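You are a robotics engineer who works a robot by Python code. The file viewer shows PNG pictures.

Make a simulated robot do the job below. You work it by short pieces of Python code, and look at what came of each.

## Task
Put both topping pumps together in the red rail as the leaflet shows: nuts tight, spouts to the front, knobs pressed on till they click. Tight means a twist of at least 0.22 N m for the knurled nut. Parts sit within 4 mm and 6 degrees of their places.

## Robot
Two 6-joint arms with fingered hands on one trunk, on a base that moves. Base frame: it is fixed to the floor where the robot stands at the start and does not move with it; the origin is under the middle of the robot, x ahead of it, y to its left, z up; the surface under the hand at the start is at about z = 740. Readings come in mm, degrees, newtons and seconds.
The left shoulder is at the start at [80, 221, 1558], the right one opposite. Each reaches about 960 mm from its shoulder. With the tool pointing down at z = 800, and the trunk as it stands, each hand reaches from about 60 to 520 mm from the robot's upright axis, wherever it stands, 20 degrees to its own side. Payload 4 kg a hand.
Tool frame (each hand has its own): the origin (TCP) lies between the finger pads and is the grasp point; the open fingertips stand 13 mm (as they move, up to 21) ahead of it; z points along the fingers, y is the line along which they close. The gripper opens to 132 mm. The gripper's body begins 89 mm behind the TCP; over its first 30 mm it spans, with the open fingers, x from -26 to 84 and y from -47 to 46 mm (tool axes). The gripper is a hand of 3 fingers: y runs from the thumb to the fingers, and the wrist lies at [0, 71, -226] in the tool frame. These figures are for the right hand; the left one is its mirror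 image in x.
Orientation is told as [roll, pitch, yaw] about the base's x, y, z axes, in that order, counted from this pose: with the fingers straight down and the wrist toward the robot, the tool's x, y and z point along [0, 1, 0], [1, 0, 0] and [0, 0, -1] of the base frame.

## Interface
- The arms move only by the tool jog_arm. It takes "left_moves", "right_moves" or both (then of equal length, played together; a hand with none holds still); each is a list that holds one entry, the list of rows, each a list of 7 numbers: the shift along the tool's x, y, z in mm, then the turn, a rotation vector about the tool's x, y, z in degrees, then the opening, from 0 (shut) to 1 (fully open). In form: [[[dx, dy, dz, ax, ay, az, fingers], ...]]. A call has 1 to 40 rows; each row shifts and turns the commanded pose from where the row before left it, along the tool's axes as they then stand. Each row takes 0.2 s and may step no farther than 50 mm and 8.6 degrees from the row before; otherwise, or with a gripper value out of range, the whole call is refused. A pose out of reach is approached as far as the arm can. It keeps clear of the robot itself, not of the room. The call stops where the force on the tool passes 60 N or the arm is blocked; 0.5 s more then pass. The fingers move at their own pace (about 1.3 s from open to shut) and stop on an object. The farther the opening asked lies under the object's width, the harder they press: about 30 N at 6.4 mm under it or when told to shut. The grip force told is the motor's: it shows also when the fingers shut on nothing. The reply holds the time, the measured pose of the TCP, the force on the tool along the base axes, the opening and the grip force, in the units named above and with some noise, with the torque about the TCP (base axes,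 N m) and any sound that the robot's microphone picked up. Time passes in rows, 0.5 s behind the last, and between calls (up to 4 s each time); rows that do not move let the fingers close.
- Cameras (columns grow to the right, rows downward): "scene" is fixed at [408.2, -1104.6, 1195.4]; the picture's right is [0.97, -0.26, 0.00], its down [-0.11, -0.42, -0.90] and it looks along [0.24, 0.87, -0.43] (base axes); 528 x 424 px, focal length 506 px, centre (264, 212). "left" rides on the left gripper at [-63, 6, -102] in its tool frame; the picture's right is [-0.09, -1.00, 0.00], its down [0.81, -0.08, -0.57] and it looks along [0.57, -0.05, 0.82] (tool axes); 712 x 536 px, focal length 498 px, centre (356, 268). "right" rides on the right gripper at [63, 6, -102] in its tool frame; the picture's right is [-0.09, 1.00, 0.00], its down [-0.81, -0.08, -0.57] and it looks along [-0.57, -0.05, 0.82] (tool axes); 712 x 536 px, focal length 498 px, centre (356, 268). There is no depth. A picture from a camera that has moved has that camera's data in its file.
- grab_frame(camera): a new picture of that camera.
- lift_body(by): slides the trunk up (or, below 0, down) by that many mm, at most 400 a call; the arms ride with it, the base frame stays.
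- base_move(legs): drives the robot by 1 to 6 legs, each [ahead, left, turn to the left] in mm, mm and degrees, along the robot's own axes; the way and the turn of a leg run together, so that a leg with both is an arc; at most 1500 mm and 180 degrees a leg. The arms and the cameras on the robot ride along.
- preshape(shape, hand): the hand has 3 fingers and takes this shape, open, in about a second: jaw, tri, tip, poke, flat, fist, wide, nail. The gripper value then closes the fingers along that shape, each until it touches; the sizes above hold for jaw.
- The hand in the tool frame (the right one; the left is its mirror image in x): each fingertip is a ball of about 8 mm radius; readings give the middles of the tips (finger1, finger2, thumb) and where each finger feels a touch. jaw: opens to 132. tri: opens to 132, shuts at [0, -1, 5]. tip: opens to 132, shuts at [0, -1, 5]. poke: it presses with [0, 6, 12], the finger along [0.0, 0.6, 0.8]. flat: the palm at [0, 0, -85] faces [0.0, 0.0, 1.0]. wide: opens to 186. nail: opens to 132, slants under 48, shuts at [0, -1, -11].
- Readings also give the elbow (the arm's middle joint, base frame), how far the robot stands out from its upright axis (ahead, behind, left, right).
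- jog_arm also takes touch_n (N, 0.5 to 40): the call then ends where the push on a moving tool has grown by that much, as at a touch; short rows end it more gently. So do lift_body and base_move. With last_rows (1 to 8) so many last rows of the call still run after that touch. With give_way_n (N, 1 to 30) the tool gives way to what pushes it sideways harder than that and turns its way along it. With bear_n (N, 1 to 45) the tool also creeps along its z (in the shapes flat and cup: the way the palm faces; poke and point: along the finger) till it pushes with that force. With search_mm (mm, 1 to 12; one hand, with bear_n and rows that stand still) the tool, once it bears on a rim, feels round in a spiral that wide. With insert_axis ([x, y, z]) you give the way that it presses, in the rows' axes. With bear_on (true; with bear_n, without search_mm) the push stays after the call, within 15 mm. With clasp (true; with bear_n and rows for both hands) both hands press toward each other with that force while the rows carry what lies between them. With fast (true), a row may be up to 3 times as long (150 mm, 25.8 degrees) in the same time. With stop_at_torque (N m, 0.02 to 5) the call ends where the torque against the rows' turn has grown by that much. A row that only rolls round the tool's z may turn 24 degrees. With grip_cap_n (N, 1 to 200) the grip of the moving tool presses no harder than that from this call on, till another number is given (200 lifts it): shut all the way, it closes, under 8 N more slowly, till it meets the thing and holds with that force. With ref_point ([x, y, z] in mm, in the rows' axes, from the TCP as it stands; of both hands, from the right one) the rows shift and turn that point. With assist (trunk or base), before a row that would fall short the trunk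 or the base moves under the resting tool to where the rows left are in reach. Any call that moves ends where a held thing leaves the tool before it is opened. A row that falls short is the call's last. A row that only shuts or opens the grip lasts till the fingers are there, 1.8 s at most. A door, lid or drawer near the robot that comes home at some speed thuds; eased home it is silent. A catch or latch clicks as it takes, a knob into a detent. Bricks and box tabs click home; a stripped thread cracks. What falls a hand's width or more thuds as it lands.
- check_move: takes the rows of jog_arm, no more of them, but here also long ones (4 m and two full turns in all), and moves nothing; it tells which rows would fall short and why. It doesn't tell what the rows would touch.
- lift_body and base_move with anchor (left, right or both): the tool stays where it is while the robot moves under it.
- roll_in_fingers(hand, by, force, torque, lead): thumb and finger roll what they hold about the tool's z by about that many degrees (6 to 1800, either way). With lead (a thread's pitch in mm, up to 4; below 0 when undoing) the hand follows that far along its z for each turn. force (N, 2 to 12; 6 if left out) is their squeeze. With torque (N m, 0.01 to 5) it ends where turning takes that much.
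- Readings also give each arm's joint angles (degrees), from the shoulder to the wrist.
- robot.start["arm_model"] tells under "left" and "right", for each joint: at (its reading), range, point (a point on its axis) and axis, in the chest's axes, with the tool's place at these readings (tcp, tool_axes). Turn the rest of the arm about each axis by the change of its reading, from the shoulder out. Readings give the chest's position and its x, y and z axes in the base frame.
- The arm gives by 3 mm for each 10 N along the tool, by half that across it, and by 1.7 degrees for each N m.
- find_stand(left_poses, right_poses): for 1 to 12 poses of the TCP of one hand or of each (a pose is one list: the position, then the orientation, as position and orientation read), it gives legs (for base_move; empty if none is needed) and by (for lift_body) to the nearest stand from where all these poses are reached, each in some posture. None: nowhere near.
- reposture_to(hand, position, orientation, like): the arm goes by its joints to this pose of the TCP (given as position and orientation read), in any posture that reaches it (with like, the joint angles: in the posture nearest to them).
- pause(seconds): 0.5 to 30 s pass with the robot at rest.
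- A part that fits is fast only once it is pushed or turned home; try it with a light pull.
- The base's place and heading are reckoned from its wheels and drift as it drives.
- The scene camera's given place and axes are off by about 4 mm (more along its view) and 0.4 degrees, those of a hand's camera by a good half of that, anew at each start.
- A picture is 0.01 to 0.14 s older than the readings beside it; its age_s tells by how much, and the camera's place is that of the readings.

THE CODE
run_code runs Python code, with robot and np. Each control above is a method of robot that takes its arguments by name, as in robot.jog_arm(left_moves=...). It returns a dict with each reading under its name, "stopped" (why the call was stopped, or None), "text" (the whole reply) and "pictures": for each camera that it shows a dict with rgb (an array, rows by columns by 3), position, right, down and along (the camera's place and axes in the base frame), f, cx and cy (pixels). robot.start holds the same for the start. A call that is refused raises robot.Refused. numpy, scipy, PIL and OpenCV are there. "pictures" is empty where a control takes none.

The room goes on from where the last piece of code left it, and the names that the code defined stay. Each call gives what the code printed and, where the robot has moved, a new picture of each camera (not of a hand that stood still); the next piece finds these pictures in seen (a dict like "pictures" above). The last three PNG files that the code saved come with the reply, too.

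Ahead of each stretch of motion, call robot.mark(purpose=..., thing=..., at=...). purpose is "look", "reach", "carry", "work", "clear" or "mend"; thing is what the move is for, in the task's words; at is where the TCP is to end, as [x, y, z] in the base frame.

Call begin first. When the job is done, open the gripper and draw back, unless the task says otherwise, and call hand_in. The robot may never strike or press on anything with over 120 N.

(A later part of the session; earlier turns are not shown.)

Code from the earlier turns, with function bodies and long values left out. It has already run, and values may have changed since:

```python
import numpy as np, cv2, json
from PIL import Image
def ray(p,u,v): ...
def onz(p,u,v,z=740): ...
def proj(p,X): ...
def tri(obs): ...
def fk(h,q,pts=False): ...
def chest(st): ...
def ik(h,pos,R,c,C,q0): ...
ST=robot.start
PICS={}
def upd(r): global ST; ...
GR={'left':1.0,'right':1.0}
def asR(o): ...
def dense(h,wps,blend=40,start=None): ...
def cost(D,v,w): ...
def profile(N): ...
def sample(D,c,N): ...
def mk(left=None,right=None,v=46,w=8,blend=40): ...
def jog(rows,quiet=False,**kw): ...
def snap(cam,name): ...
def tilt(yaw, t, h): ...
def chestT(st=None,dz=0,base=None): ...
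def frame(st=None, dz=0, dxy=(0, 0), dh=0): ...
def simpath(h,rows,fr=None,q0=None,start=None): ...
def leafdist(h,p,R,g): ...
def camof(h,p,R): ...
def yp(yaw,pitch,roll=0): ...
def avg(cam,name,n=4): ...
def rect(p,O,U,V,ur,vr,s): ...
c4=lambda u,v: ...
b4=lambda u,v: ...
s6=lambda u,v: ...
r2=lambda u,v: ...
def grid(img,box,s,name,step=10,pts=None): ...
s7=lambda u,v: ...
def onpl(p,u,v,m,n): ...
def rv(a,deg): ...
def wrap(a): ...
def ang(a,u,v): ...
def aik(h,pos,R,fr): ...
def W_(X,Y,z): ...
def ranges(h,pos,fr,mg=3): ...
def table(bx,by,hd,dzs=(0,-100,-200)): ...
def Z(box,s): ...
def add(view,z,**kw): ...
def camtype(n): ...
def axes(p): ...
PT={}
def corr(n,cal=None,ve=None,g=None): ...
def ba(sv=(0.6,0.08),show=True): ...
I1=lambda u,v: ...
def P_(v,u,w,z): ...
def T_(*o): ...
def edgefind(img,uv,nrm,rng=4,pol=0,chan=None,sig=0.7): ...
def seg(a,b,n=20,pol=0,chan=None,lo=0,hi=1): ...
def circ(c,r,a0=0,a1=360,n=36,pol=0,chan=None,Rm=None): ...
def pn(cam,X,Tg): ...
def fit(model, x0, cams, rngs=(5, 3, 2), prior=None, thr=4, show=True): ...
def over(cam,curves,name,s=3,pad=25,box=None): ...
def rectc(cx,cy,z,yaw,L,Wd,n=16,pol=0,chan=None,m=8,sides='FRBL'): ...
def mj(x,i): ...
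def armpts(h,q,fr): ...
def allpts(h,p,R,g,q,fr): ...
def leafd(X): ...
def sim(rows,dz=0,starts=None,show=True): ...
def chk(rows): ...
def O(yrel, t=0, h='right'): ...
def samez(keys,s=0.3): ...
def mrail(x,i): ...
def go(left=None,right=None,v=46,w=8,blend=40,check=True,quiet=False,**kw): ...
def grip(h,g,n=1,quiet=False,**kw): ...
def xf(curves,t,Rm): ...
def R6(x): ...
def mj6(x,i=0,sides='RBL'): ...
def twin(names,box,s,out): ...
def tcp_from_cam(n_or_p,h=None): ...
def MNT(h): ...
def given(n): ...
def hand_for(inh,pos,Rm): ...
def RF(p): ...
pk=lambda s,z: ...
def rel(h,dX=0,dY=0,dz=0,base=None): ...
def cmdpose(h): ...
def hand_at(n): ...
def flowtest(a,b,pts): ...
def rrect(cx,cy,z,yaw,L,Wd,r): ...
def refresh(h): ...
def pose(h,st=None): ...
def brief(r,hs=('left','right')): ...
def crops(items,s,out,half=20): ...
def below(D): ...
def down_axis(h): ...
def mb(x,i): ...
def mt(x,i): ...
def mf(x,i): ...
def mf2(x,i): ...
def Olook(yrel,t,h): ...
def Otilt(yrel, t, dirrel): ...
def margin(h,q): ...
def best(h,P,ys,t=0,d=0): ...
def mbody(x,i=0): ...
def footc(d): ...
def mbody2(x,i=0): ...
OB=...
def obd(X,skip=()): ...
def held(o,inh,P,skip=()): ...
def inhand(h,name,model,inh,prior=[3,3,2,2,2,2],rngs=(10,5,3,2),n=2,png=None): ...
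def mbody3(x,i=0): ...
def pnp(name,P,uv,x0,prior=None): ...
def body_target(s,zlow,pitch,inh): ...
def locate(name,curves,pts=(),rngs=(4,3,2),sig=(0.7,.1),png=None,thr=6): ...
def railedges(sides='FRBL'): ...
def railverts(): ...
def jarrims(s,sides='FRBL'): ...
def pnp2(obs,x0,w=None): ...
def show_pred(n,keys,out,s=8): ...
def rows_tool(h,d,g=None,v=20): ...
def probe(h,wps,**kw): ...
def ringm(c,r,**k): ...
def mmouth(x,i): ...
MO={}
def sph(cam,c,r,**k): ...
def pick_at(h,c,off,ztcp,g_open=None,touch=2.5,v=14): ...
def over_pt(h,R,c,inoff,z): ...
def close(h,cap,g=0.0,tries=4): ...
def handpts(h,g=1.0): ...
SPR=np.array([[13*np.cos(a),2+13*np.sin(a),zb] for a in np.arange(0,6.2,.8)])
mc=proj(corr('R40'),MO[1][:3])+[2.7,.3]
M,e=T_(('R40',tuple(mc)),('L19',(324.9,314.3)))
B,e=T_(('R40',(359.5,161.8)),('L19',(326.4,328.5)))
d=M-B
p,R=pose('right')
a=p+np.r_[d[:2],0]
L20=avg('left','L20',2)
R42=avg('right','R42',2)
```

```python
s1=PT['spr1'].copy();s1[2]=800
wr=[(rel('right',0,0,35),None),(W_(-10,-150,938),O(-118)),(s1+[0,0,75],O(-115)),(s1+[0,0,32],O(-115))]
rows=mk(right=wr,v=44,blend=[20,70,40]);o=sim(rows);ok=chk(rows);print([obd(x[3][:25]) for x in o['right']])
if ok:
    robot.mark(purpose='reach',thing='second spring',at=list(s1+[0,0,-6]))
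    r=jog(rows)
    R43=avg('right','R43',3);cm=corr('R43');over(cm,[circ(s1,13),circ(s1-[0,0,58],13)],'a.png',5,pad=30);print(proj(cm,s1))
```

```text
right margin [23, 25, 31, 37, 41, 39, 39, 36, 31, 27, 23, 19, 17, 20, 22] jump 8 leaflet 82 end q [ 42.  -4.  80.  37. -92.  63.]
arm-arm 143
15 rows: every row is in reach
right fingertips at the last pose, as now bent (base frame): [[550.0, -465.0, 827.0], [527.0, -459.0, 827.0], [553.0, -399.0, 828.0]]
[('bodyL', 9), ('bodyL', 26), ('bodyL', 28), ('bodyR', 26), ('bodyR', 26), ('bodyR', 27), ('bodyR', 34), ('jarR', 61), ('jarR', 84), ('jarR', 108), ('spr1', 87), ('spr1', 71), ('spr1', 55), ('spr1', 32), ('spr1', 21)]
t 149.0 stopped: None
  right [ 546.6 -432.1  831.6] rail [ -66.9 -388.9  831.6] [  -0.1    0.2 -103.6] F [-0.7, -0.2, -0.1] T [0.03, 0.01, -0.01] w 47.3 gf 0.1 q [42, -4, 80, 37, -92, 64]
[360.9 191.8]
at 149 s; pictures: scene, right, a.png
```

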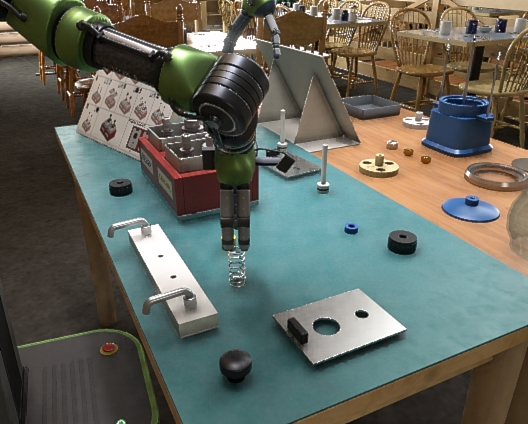

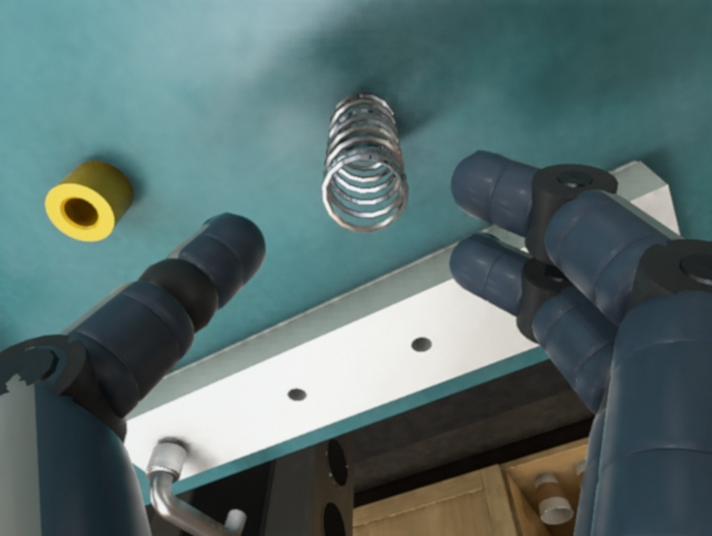

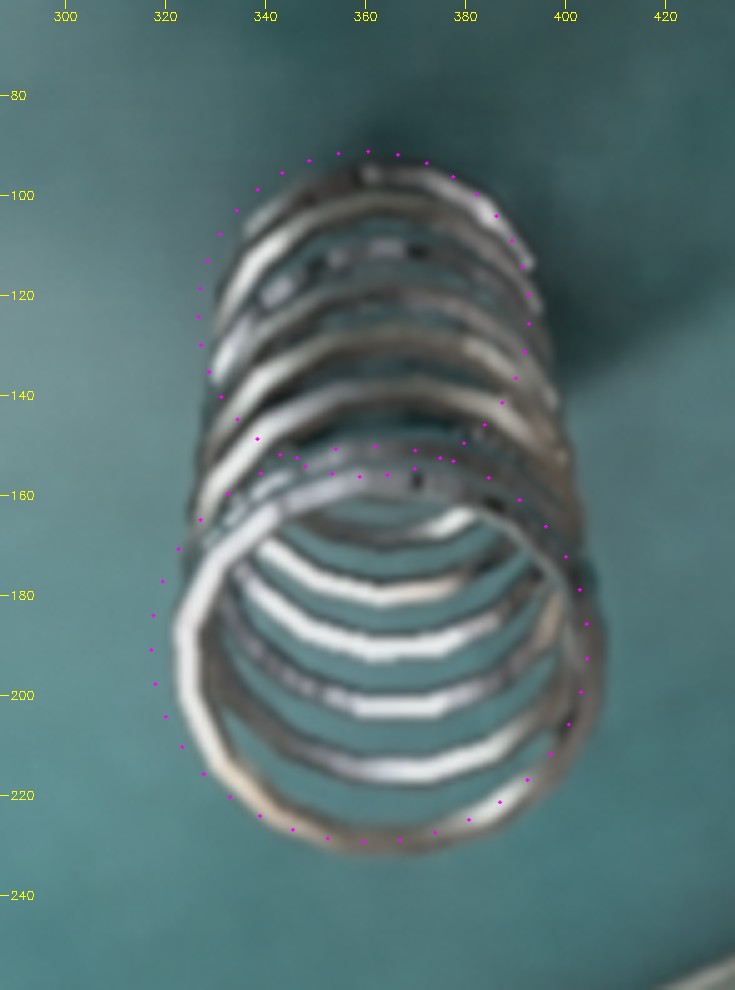

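```python
s1=onz(cm,365,195,800);t,R=hand_at('R43');print(RF(s1),R.T@(s1-t))
yel=onz(cm,80.5,212.5,760.4);print('yellow',RF(yel),RF(PT['yel']))
tg=over_pt('right',R,s1,(0.5,2.2),793.5)
r=go(right=[(tg+[0,0,20],None),(tg,None)],v=16,blend=5)
r=close('right',5)
R44=avg('right','R44',2);t,R=hand_at('R44');print(R.T@(s1-t))
zb=t[2]-741
robot.mark(purpose='carry',thing='second spring',at=list(MO[-1][:3]+[0,0,17]))
Rr=O(-115);tg=over_pt('right',Rr,W_(23,-71.2,0),(0,1.2),885.3+zb+8)
wr=[(rel('right',0,0,70),None),(W_(-25,-220,965),Rr),(tg+[0,0,25],Rr),(tg,Rr)]
rows=mk(right=wr,v=36,blend=[40,60,18]);o=sim(rows);ok=chk(rows);held(o['right'],(np.zeros(3),np.eye(3)),SPR,('spr1','table'))
if ok and r['right_gripper_force']>3 and r['right_grip_width']>12:
    r=jog(rows);OB.pop('spr1')
    R45=avg('right','R45',3);L22=avg('left','L22',3)
    grid(L22['rgb'],(400,330,520,470),7,'a.png',20,proj(corr('L22'),circ(MO[-1][:3],17.6)[0]))
    grid(R45['rgb'],(280,60,440,330),4,'b.png',20,proj(corr('R45'),circ(MO[-1][:3],17.6)[0]))
```

```text
[ -69.7 -390.3  800. ] [-1.9  2.6 31.6]
yellow [ -37.5 -279.5  760.4] [ -37.9 -278.9  760.4]
t 150.4 stopped: None
  right [ 544.4 -432.8  793.5] rail [ -69.2 -389.2  793.5] [  -0.     0.2 -103.5] F [0.5, -0.3, 0.9] T [0.01, 0.0, -0.04] w 47.3 gf 0.1 q [42, -2, 70, 37, -87, 59]
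t 153.3 stopped: None
  right [ 544.1 -432.4  793.6] rail [ -69.4 -388.8  793.6] [  -0.     0.2 -103.6] F [-0.3, 0.4, -0.5] T [0.02, 0.01, 0.0] w 17.0 gf 4.5 q [42, -2, 71, 37, -87, 59]
  > right_touch: [[8.2, 11.7, 5.7], [-8.1, 10.3, 5.0], [0.3, -10.3, 4.0]]
  tips [[12.6, 17.1, 6.6], [-11.6, 16.4, 4.9], [0.0, -18.2, 4.0]]
[ 0.4  1.5 -6.5]
right margin [25, 22, 18, 18, 19, 21, 23, 25, 28, 31, 34, 36, 38, 41, 42] jump 8 leaflet 230 end q [-19.  -9. 104.  32. -70. 124.]
arm-arm 245
15 rows: every row is in reach
right fingertips at the last pose, as now bent (base frame): [[579.0, -119.0, 940.0], [556.0, -114.0, 941.0], [576.0, -83.0, 942.0]]
[('block', 54), ('block', 56), ('block', 73), ('yel', 85), ('yel', 88), ('yel', 102), ('yel', 119), ('rail', 103), ('jarR', 84), ('jarR', 63), ('bodyR', 42), ('bodyR', 18), ('bodyR', 18), ('bodyR', 4), ('bodyR', 0)]
t 156.9 stopped: None
  right [571.2 -99.9 946. ] rail [ 22.9 -68.2 946. ] [  -0.1   -0.1 -103.7] F [0.3, 0.9, 0.1] T [0.0, 0.0, 0.0] w 17.6 gf 5.0 q [-19, -9, 104, 32, -70, 124]
  > right_touch: [[8.1, 11.6, 4.5], [-8.1, 11.3, 4.1], [0.0, -11.0, 4.0]]
at 157 s; pictures: scene, right, a.png, b.png
```

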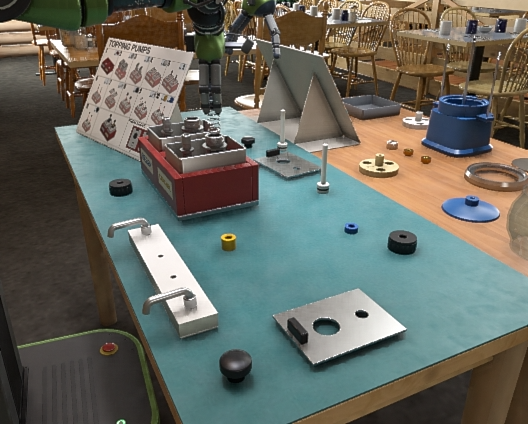

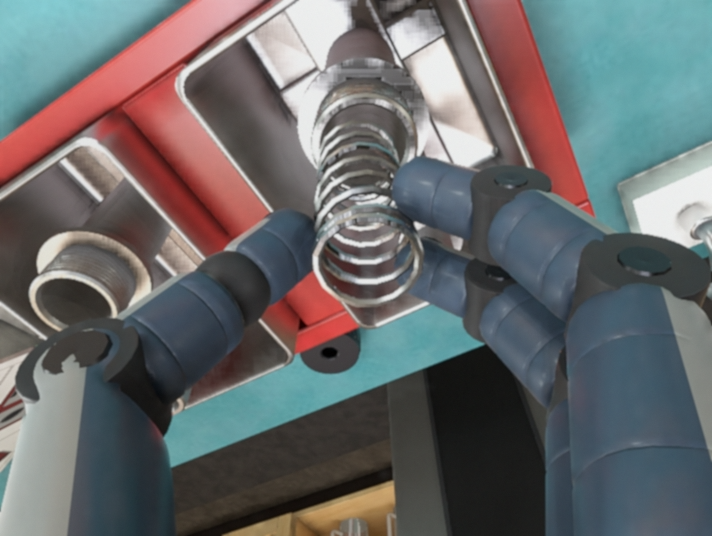

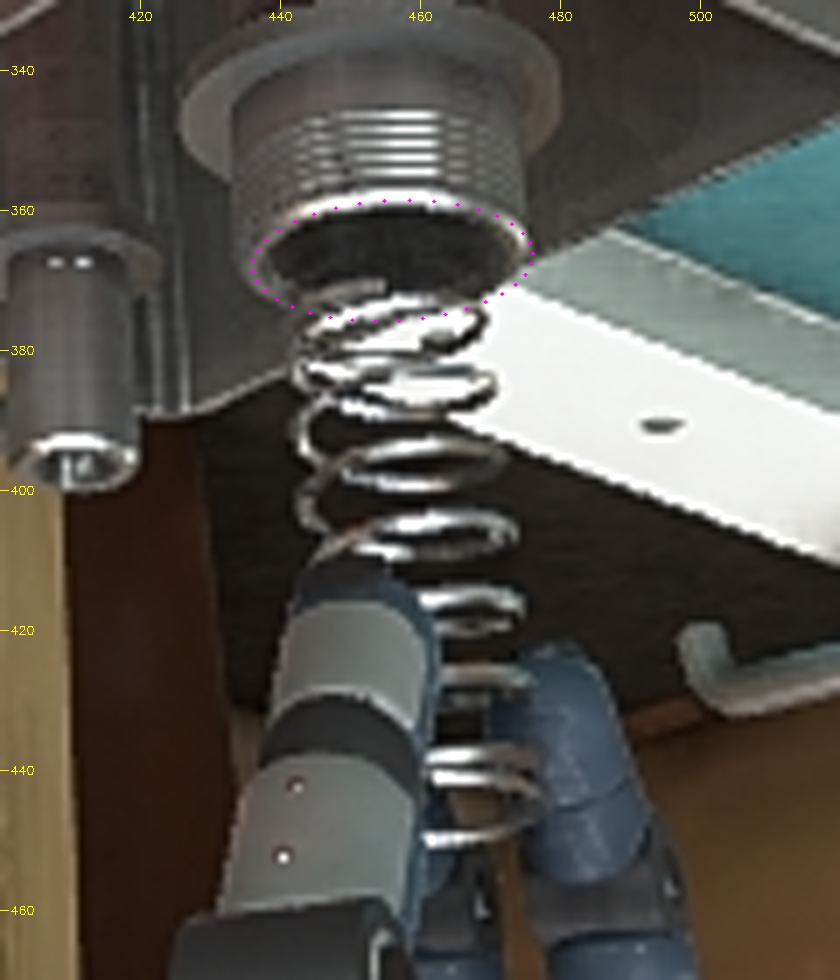

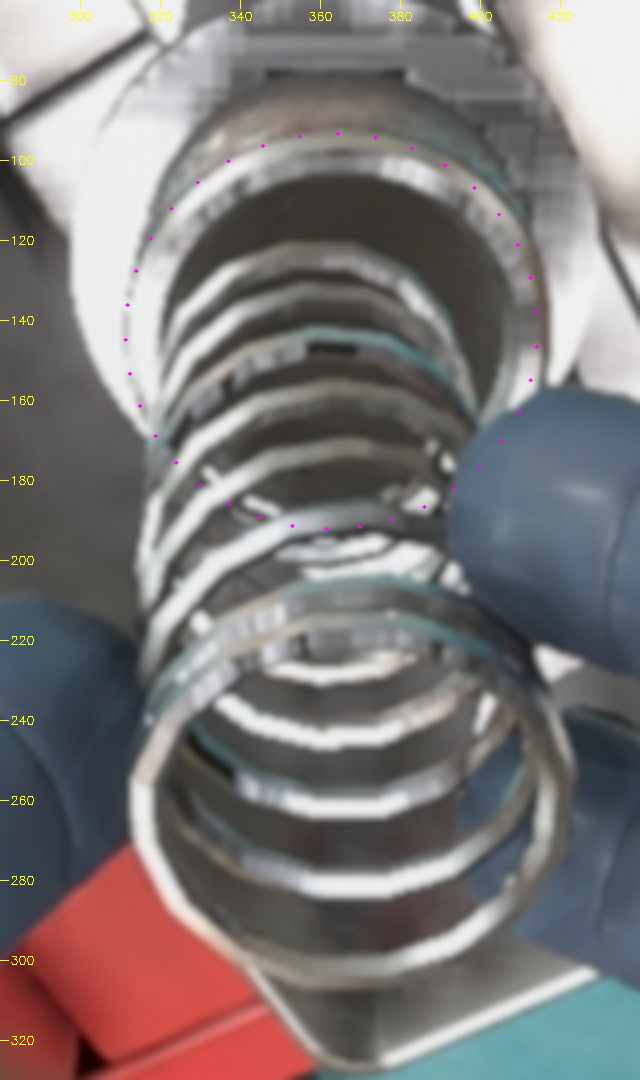

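```python
mc=proj(corr('R45'),MO[-1][:3])+[.9,-.3]
M,e=T_(('R45',tuple(mc)),('L22',(455.4,366.3)));print(RF(M),e)
B,e=T_(('R45',(359.5,159.6)),('L22',(455.8,377.3)));print(RF(B),e)
d=M-B;print(RF(M)-RF(B))
if np.linalg.norm(d[:2])<5:
    p,R=pose('right');a=p+np.r_[d[:2],0]
    r=go(right=[(a+[0,0,-4],None),(np.r_[a[:2],902],None)],v=5,blend=0,touch_n=2.5)
    L23=avg('left','L23',2);grid(L23['rgb'],(400,320,520,440),6,'a.png',20)
```

```text
[ 22.8 -71.6 883.9] [array([-0. ,  0.1]), array([ 0., -0.])]
[ 23.4 -70.1 895.1] [array([ 0. , -0.1]), array([-0.,  0.])]
[ -0.5  -1.6 -11.3]
t 159.6 stopped: None
  right [ 571.6 -101.3  901.9] rail [ 23.  -69.6 901.9] [  -0.1   -0.1 -103.6] F [-0.3, 0.1, -0.8] T [0.01, 0.05, -0.02] w 18.6 gf 5.1 q [-19, -8, 96, 34, -64, 120]
  > right_touch: [[7.6, 11.6, 4.5], [-8.3, 11.4, 5.0], [0.2, -10.8, 3.6]]
at 160 s; pictures: scene, right, a.png
```

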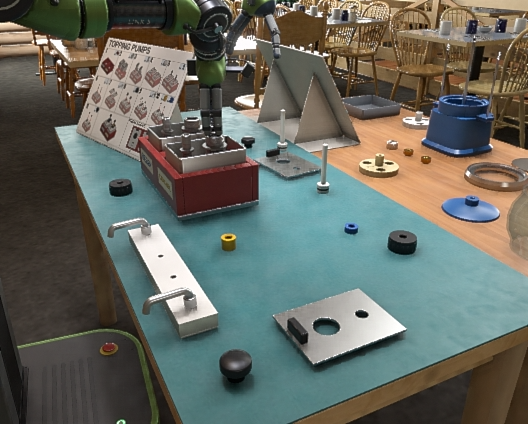

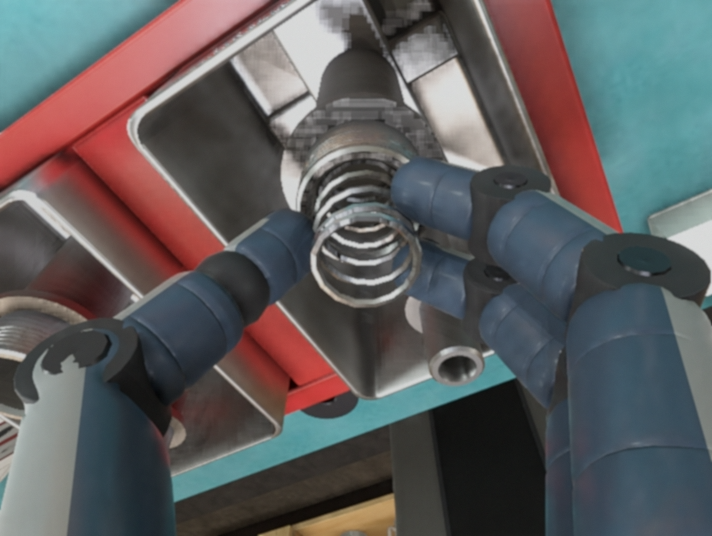

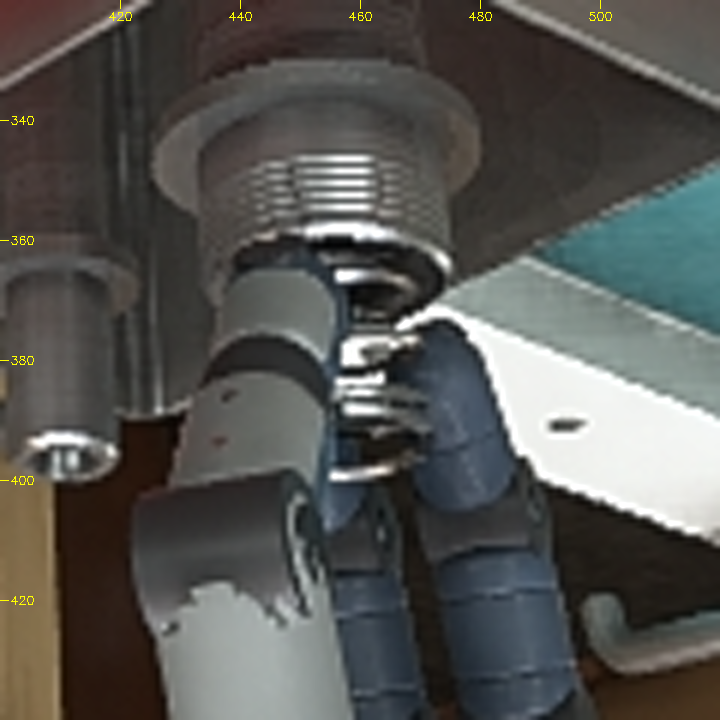

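```python
robot.mark(purpose='clear',thing='second spring',at=list(rel('right',0,0,25)))
r=upd(robot.preshape(shape='tri',hand='right'));GR['right']=1.0;brief(r,['right']);print(r['right_fingertips'])
R46=avg('right','R46',2);grid(R46['rgb'],(270,100,470,300),4,'a.png',20)
robot.mark(purpose='reach',thing='plungers',at=list(PT['plRtop']-[0,0,7]))
r=upd(robot.preshape(shape='tri',hand='left'));GR['left']=1.0
wr=[(rel('right',0,0,22),None),(W_(130,-110,935),O(-125),0.6),(np.r_[PT['plRtop'][:2],912],O(-132),0.3)]
wl=[(np.r_[PT['plLtop'][:2],912],O(132),0.3)]
rows=mk(left=wl,right=wr,v=40,blend=[15,60]);o=sim(rows);ok=chk(rows);print([obd(x[3][:25]) for x in o['right']])
```

```text
t 160.5 stopped: None
  right [ 571.3 -101.3  901.9] rail [ 22.7 -69.5 901.9] [  -0.1   -0.1 -103.6] F [-0.4, 0.2, -0.1] T [-0.01, -0.03, 0.01] w 130.0 gf 0.0 q [-19, -8, 96, 34, -64, 120]
[[11.8, 70.3, 6.4], [-12.0, 69.3, 6.9], [-0.8, -70.7, 4.7]]
left margin [27, 31, 30, 28, 25, 22, 19, 16, 15] jump 5 leaflet 87 end q [  3.  29.  51.  35. -54. 119.]
right margin [48, 47, 47, 48, 47, 40, 30, 23, 20] jump 9 leaflet 201 end q [ -7.  25.  56.  34. -55. 120.]
arm-arm 197
9 rows: every row is in reach
left fingertips at the last pose, as now bent (base frame): [[752.0, 231.0, 907.0], [737.0, 212.0, 907.0], [864.0, 133.0, 909.0]]
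right fingertips at the last pose, as now bent (base frame): [[781.0, -194.0, 906.0], [760.0, -183.0, 907.0], [846.0, -61.0, 908.0]]
[('bodyR', 30), ('bodyR', 36), ('bodyR', 40), ('bodyR', 51), ('jarR', 66), ('plR', 74), ('plR', 57), ('plR', 51), ('plR', 49)]
at 161 s; pictures: scene, right, a.png
```

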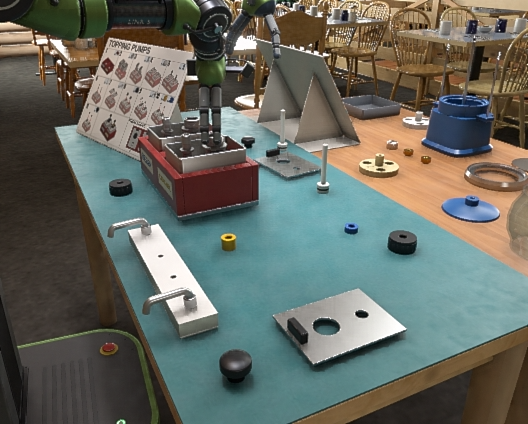

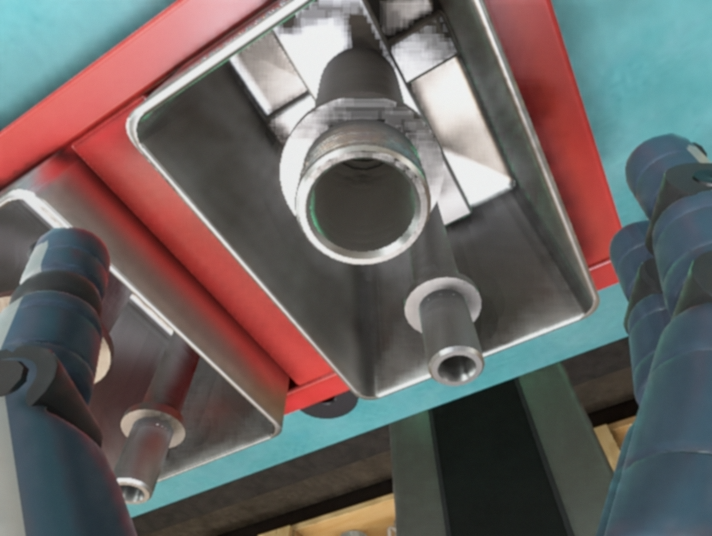

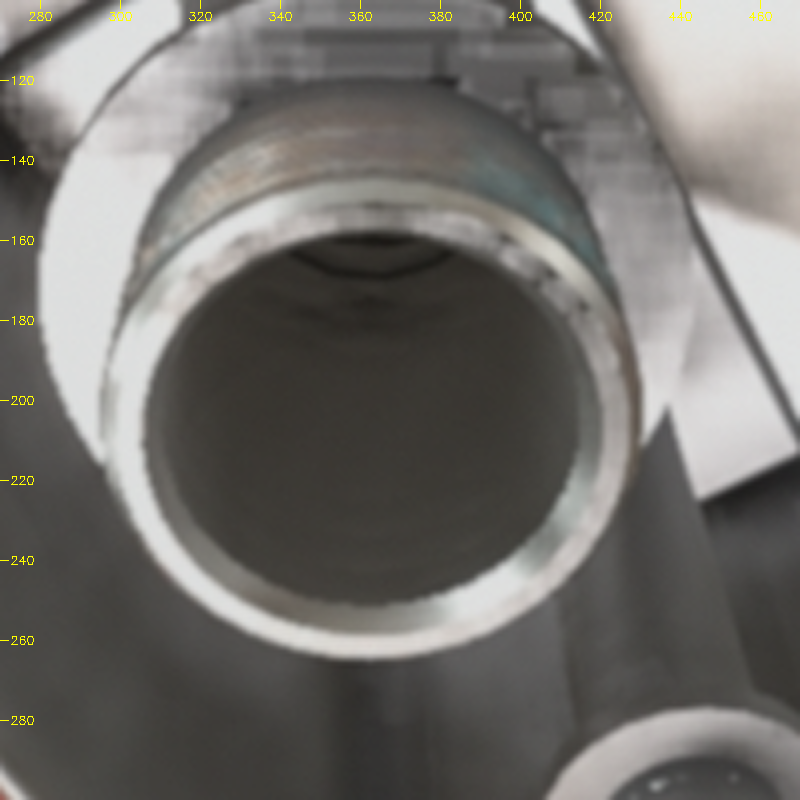

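```python
r=jog(rows);print(r['left_fingertips'],r['right_fingertips'])
R47=avg('right','R47',2);L24=avg('left','L24',2)
def mpl(x,i,rr=5.3,rp=13.3):
    return [circ(x[:3],rr,n=20,pol=-1),circ([x[0],x[1],x[3]],rp,n=30)]
for n,k in(('R47','plRtop'),('L24','plLtop')):
    over(corr(n),mpl(np.r_[PT[k],762],0),'a.png' if n[0]=='R' else 'b.png',6,pad=30)
```

```text
t 163.7 stopped: None
  left [804.2 178.1 912.5] rail [306.2 158.3 912.5] [  0.1  -0.  143.4] F [0.2, 0.2, -0.2] T [0.01, 0.03, -0.01] w 37.9 gf 0.1 q [3, 28, 52, 35, -54, 119]
  right [ 809.4 -126.6  911.7] rail [ 251.1 -141.4  911.7] [  -0.1    0.2 -120.4] F [0.6, -0.3, 0.0] T [0.01, -0.03, 0.0] w 40.9 gf 0.1 q [-7, 25, 57, 34, -56, 120]
[[-11.6, 25.6, 5.2], [12.4, 26.7, 5.1], [0.0, -25.3, 2.9]] [[12.3, 28.2, 4.9], [-11.5, 28.3, 4.8], [-0.3, -27.8, 5.0]]
at 164 s; pictures: scene, right, left, a.png, b.png
```

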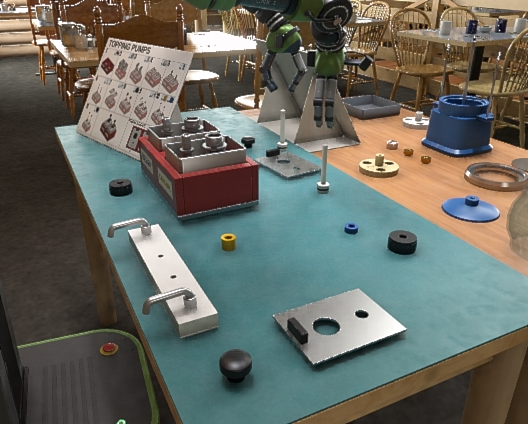

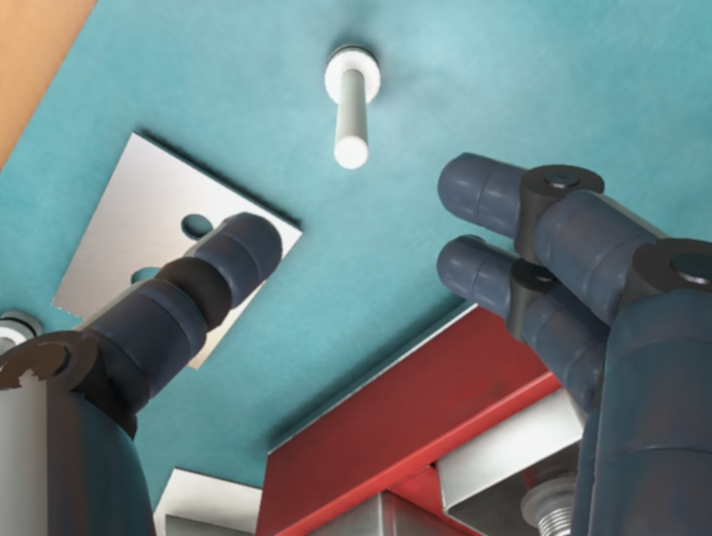

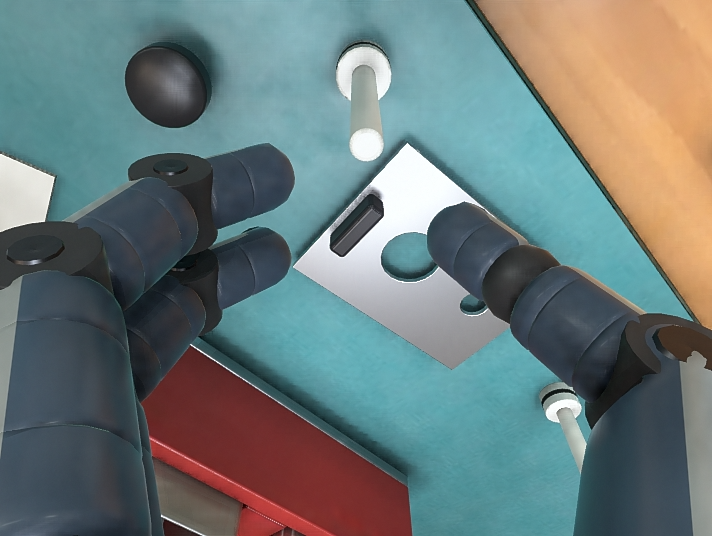

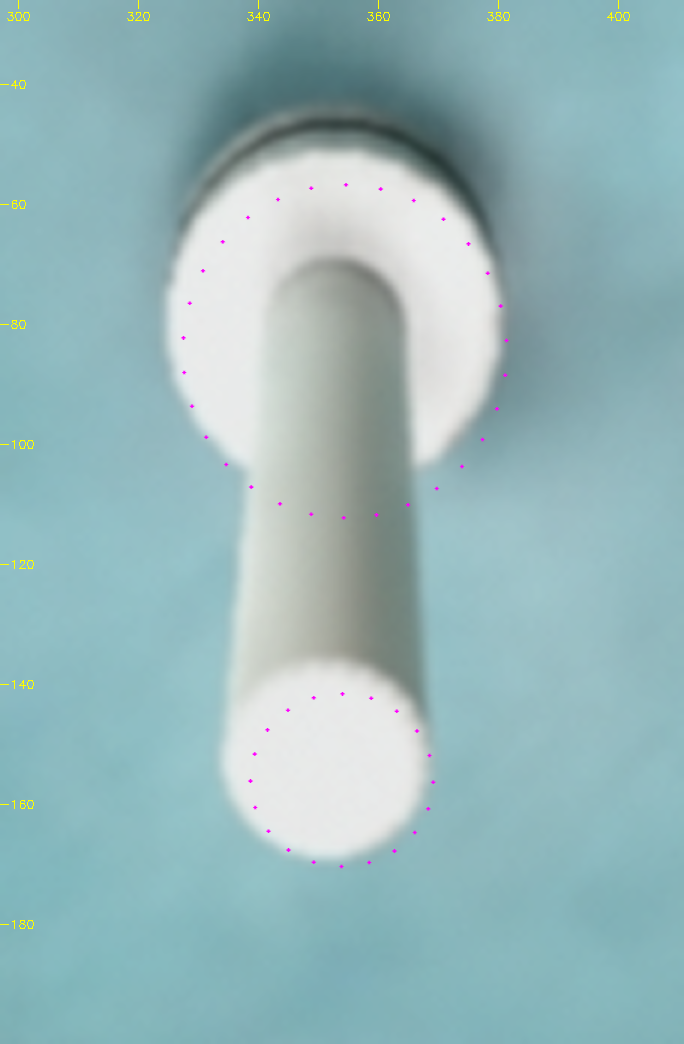

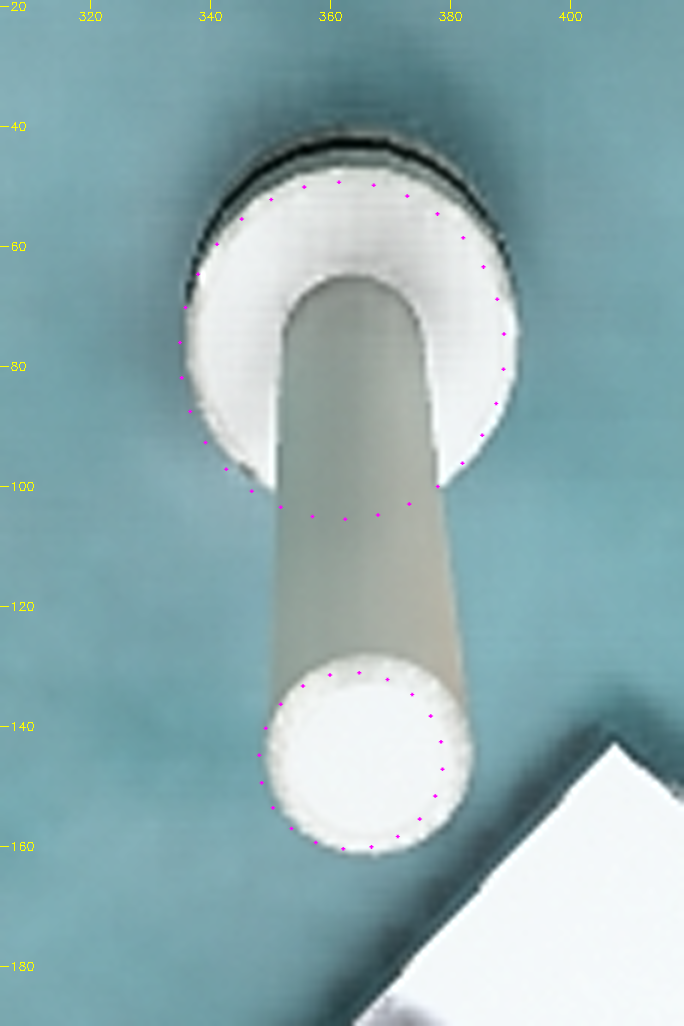

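```python
import inspect
print(ST['text'])
Image.fromarray(PICS['R47']['rgb']).save('a.png');Image.fromarray(PICS['L24']['rgb']).save('b.png');Image.fromarray(PICS['S8']['rgb']).resize((1056,848),Image.BICUBIC).save('c.png')
for n,uv,k in (('R47',(351.2,152.6),'plRtop'),('L24',(366.4,144.6),'plLtop')):
    print(n,RF(P_(n,*uv,850.5)),RF(PT[k]),RF(hand_at(n)[0]))
```

```text
t: 163.7
left_position: [803.6, 178.5, 912.8]
left_orientation: [0.1, 0.0, 143.4]
left_force: [0.2, 0.2, -0.2]
left_torque: [0.01, 0.03, -0.01]
left_grip_width: 37.9
left_gripper_force: 0.1
left_shape: tri
left_fingertips: [[-11.6, 25.6, 5.2], [12.4, 26.7, 5.1], [0.0, -25.3, 2.9]]
left_joint angles: [3.4, 27.9, 0.0, 52.0, 34.8, -54.2, 119.4]
left_elbow: [403.2, 166.5, 1242.7]
right_position: [808.0, -125.8, 912.1]
right_orientation: [0.0, 0.1, -120.4]
right_force: [0.6, -0.3, 0.0]
right_torque: [0.01, -0.03, 0.0]
right_grip_width: 40.9
right_gripper_force: 0.1
right_shape: tri
right_fingertips: [[12.3, 28.2, 4.9], [-11.5, 28.3, 4.8], [-0.3, -27.8, 5.0]]
right_joint angles: [-7.1, 24.7, 0.0, 56.8, 34.5, -55.8, 119.9]
right_elbow: [431.1, -263.4, 1232.9]
left joints allow a turn about the tool's z of: [20.0, -30.0]
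right joints allow a turn about the tool's z of: [30.0, -40.0]
trunk travel left (down, up): [-810.0, 30.0]
robot x, y, heading: [141.2, -98.7, 5.9]
stands out: [752.0, 289.0, 316.0, 300.0]
chest position: [165.3, -95.0, 1559.9]
chest axes: [[0.9943, 0.1053, -0.0166], [-0.1053, 0.9944, -0.0002], [0.0165, 0.002, 0.9999]]
R47 [ 252.  -139.9  850.5] [ 250.3 -139.6  850.4] [ 251.1 -141.4  911.7]
L24 [306.9 157.5 850.5] [305.9 157.9 850.8] [306.2 158.3 912.5]
at 164 s; pictures: a.png, b.png, c.png
```

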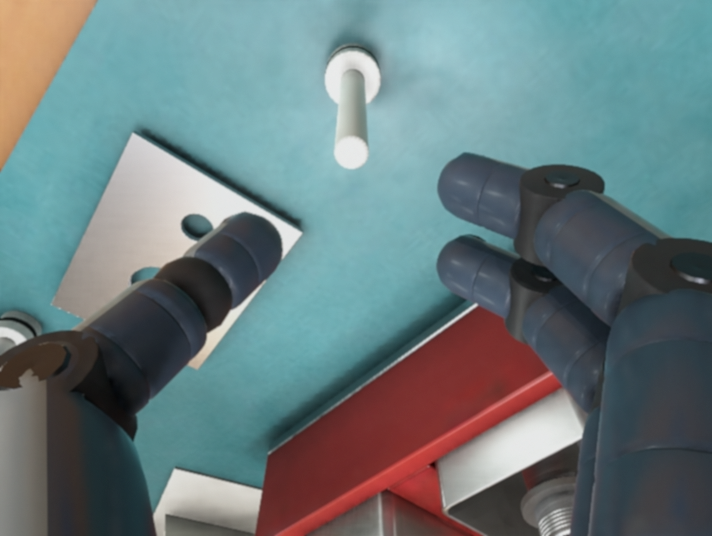

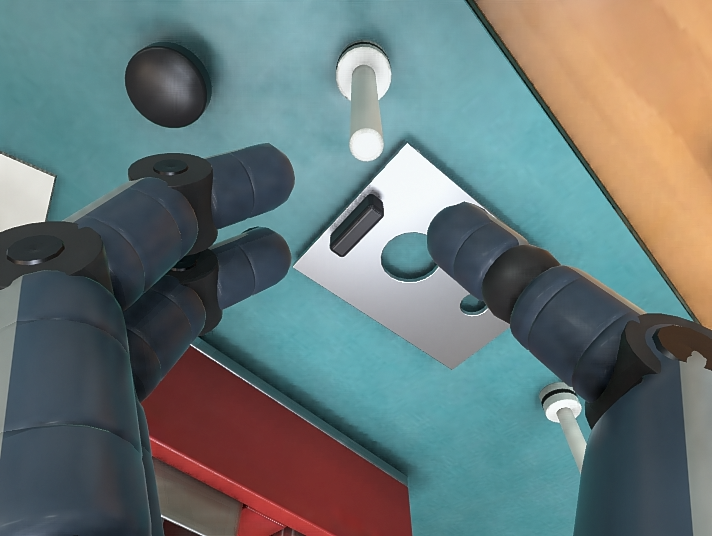

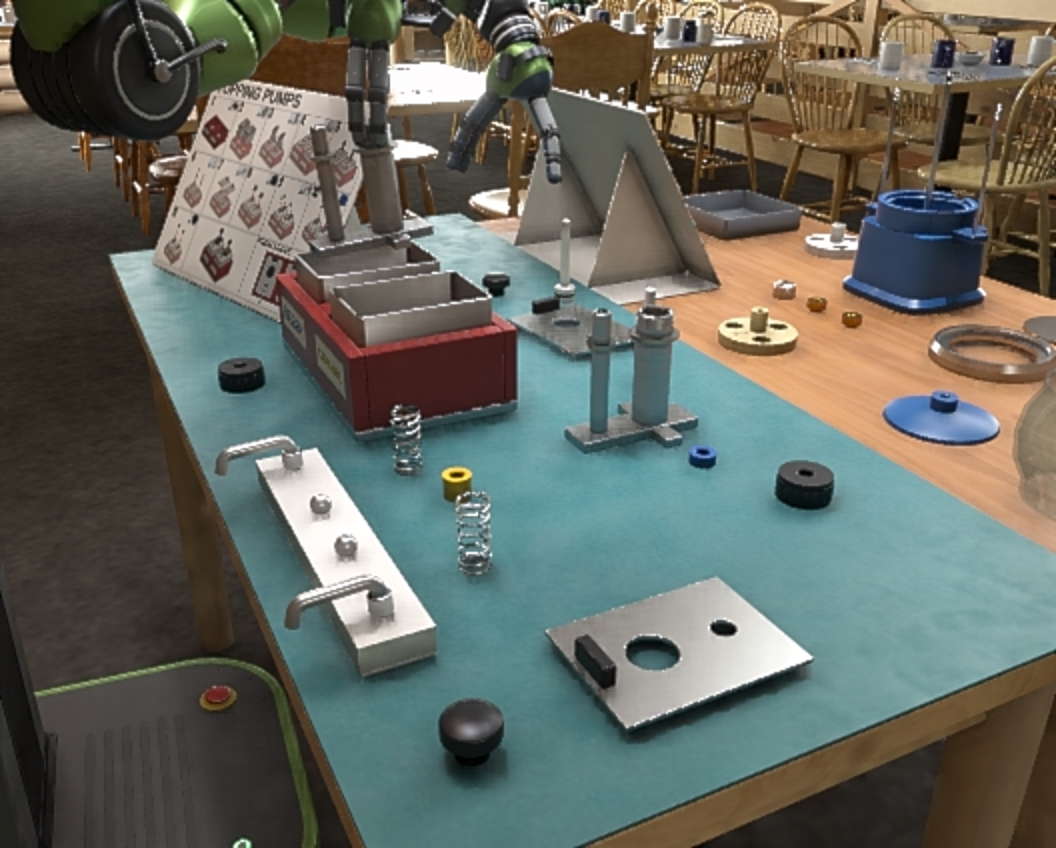

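```python
robot.mark(purpose='reach',thing='plungers',at=[float(x) for x in np.r_[PT['plRtop'][:2],838]])
r=upd(robot.lift_body(by=-74));brief(r);print(r['trunk travel left (down, up)'])
avg('right','R48',3);avg('left','L25',3)
a=grid(PICS['R48']['rgb'],(240,60,480,400),3,None,20);b=grid(PICS['L25']['rgb'],(240,60,480,400),3,None,20)
Image.fromarray(np.concatenate([a,b],1)).save('a.png')
```

```text
t 165.2 stopped: None
  left [804.1 178.2 839.6] rail [306.2 158.4 839.6] [ -0.1   0.1 143.4] F [-0.4, 0.0, -0.8] T [0.03, 0.01, 0.01] w 39.8 gf 0.0 q [3, 28, 52, 35, -54, 119]
  right [ 808.4 -125.   838.5] rail [ 250.4 -139.6  838.5] [  -0.1    0.2 -120.3] F [-0.6, 0.5, 0.5] T [-0.03, 0.0, 0.03] w 39.5 gf 0.1 q [-7, 25, 57, 34, -56, 120]
[-736.0, 104.0]
at 165 s; pictures: scene, right, left, a.png
```

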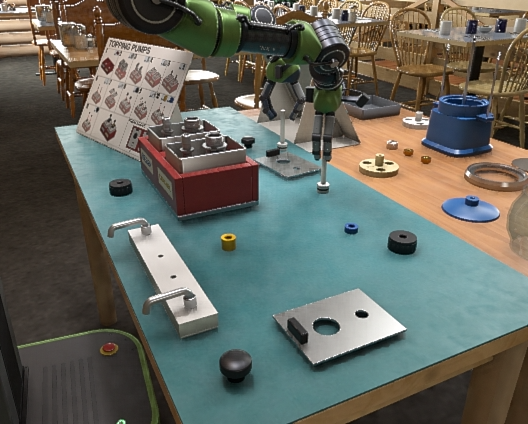

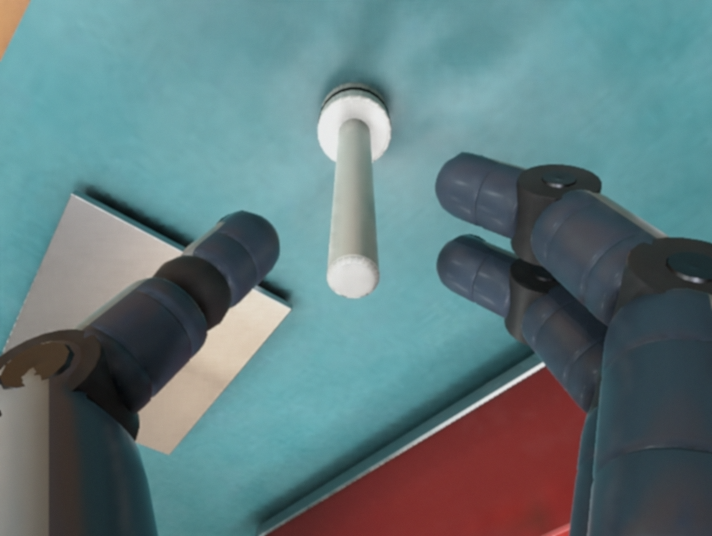

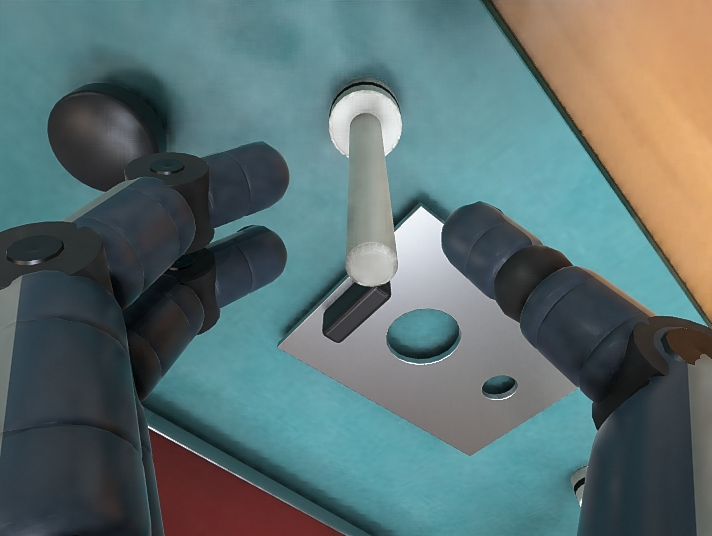

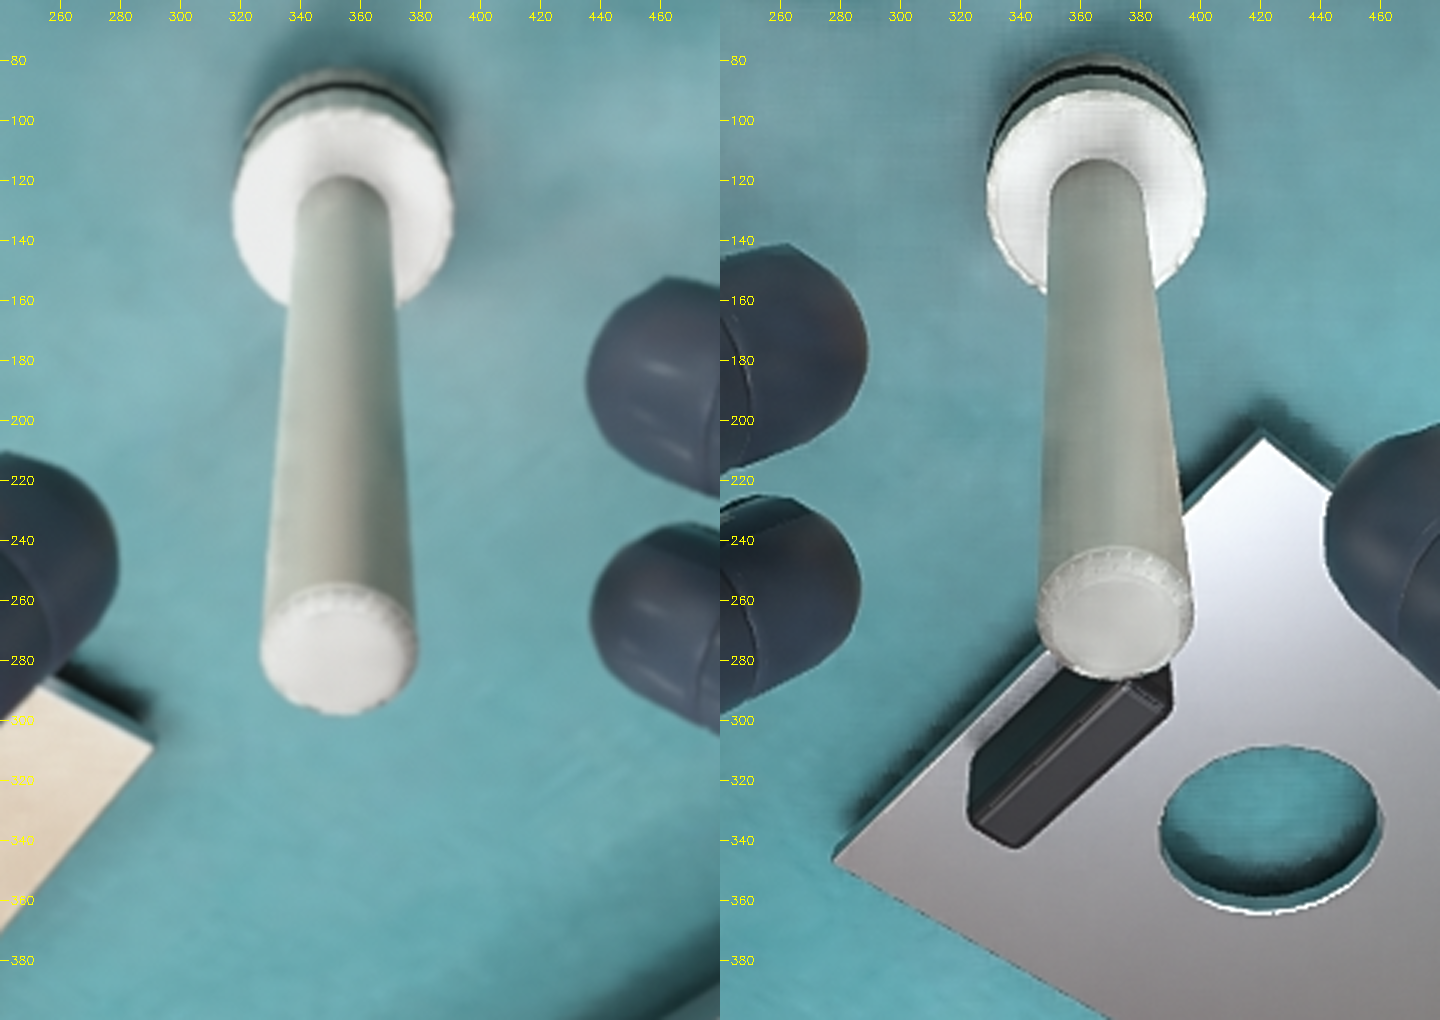

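```python
def silh(cam,a,b,r,n=14,pol=0,lo=0,hi=1):
    a=np.array(a,float);b=np.array(b,float);ax=(b-a)/np.linalg.norm(b-a);v=cam['position']-a;v-=ax*(v@ax);d=np.linalg.norm(v);v/=d;w=np.cross(ax,v)
    c=r/d;s=np.sqrt(1-c*c)
    return [seg(a+r*(c*v+s*w),b+r*(c*v+s*w),n,pol,None,lo,hi),seg(b+r*(c*v-s*w),a+r*(c*v-s*w),n,pol,None,1-hi,1-lo)]
def arc_to(cam,c,r,half=110,n=24,Rm=None,pol=0,off=0):
    Rm=np.eye(3) if Rm is None else Rm;v=Rm.T@(cam['position']-c);a=np.degrees(np.arctan2(v[1],v[0]))+off
    return circ(c,r,a-half,a+half,n,pol=pol,Rm=Rm)
PL={}
for h,ns,k in (('right',['R47','R48'],'plRtop'),('left',['L24','L25'],'plLtop')):
    cams=[corr(n) for n in ns]
    def m(x,i):
        c=cams[i];p=np.r_[x[:2],x[2]];t=np.r_[x[:2],x[3]]
        return [arc_to(c,p,x[4],135,30,pol=-1),arc_to(c,t,x[5],80,14,off=180,pol=-1),arc_to(c,p,x[5],70,10,pol=1)]+silh(c,p,t,x[5],lo=.35,hi=.95)
    x=fit(m,np.r_[PT[k][:2],758,850,13.5,6],cams,rngs=(8,4,3,2))
    PL[h]=x;t,R=hand_at(ns[1]);print(h,RF(np.r_[x[:2],0]),'in tool',R.T@(np.r_[x[:2],t[2]]-t),t)
    PL[h+'img']=over(cams[1],m(x,1),None,3,box=(280,60,440,320))
Image.fromarray(np.concatenate([PL['rightimg'],PL['leftimg']],1)).save('a.png')
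```

```text
fit [ 811.28 -126.1   766.09  854.77   13.4     5.69] n 148 med 0.4
right [ 253.  -141.3    0. ] in tool [ 3.  -0.5 -0. ] [ 808.4 -125.   838.5]
fit [804.93 177.19 758.84 850.42  13.74   5.87] n 158 med 0.27
left [306.8 157.3   0. ] in tool [ 0.3 -1.3  0. ] [804.1 178.2 839.6]
at 165 s; pictures: a.png
```

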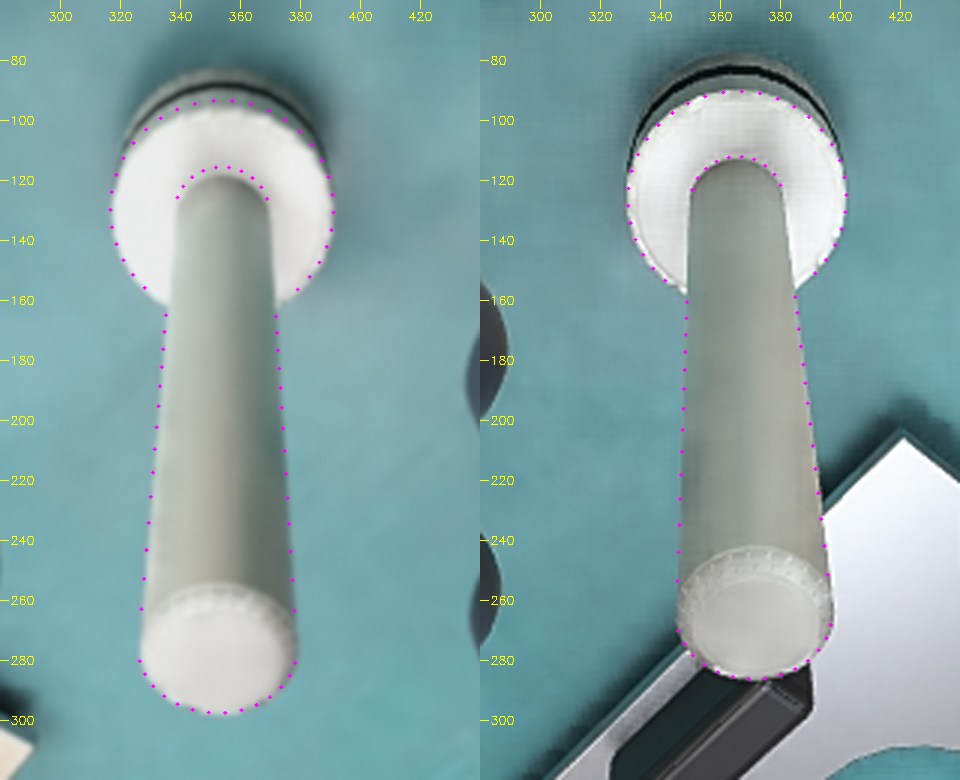

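```python
def mpl(cams):
    # x: piston-top centre and euler angles
    def m(x,i):
        c=cams[i];Rm=R6(x);p=np.array(x[:3]);t=p+Rm@[0,0,91.5]
        return [arc_to(c,p,13.75,135,30,Rm,pol=-1),arc_to(c,t,5.9,80,14,Rm,off=180,pol=-1),arc_to(c,p,5.9,70,10,Rm,pol=1)]+silh(c,p,t,5.9,lo=.35,hi=.95)
    return m
for h,n,k in (('right','R48','plRtop'),('left','L25','plLtop')):
    cams=[corr(n)];m=mpl(cams)
    x=fit(m,np.r_[PT[k][:2],759,0,0,0],cams,rngs=(8,4,3,2),prior=[5,5,2,.3,.3,.01])
    t,R=hand_at(n);print(h,RF(x[:3]),'in tool',R.T@(x[:3]-t),R.T@(x[:3]+R6(x)@[0,0,75]-t));PL[h]=x
    PL[h+'img']=over(cams[0],m(x,0),None,3,box=(280,60,440,320))
Image.fromarray(np.concatenate([PL['rightimg'],PL['leftimg']],1)).save('a.png')
print(ST['left_fingertips'],ST['right_fingertips'])
```

```text
fit [ 808.67 -124.29  759.47    0.14    0.22   -0.  ] n 86 med 0.14
right [ 250.8 -139.   759.5] in tool [ 0.  -0.4 79. ] [ 0.2 -0.7  4. ]
fit [804.97 177.37 759.32   0.01   0.14  -0.  ] n 84 med 0.19
left [306.8 157.5 759.3] in tool [ 0.3 -1.1 80.3] [ 0.1 -1.3  5.3]
[[-11.9, 28.2, 5.0], [12.3, 28.2, 5.6], [0.2, -27.5, 3.9]] [[12.3, 28.2, 4.9], [-11.5, 28.3, 4.8], [-0.5, -28.5, 3.8]]
at 165 s; pictures: a.png
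```

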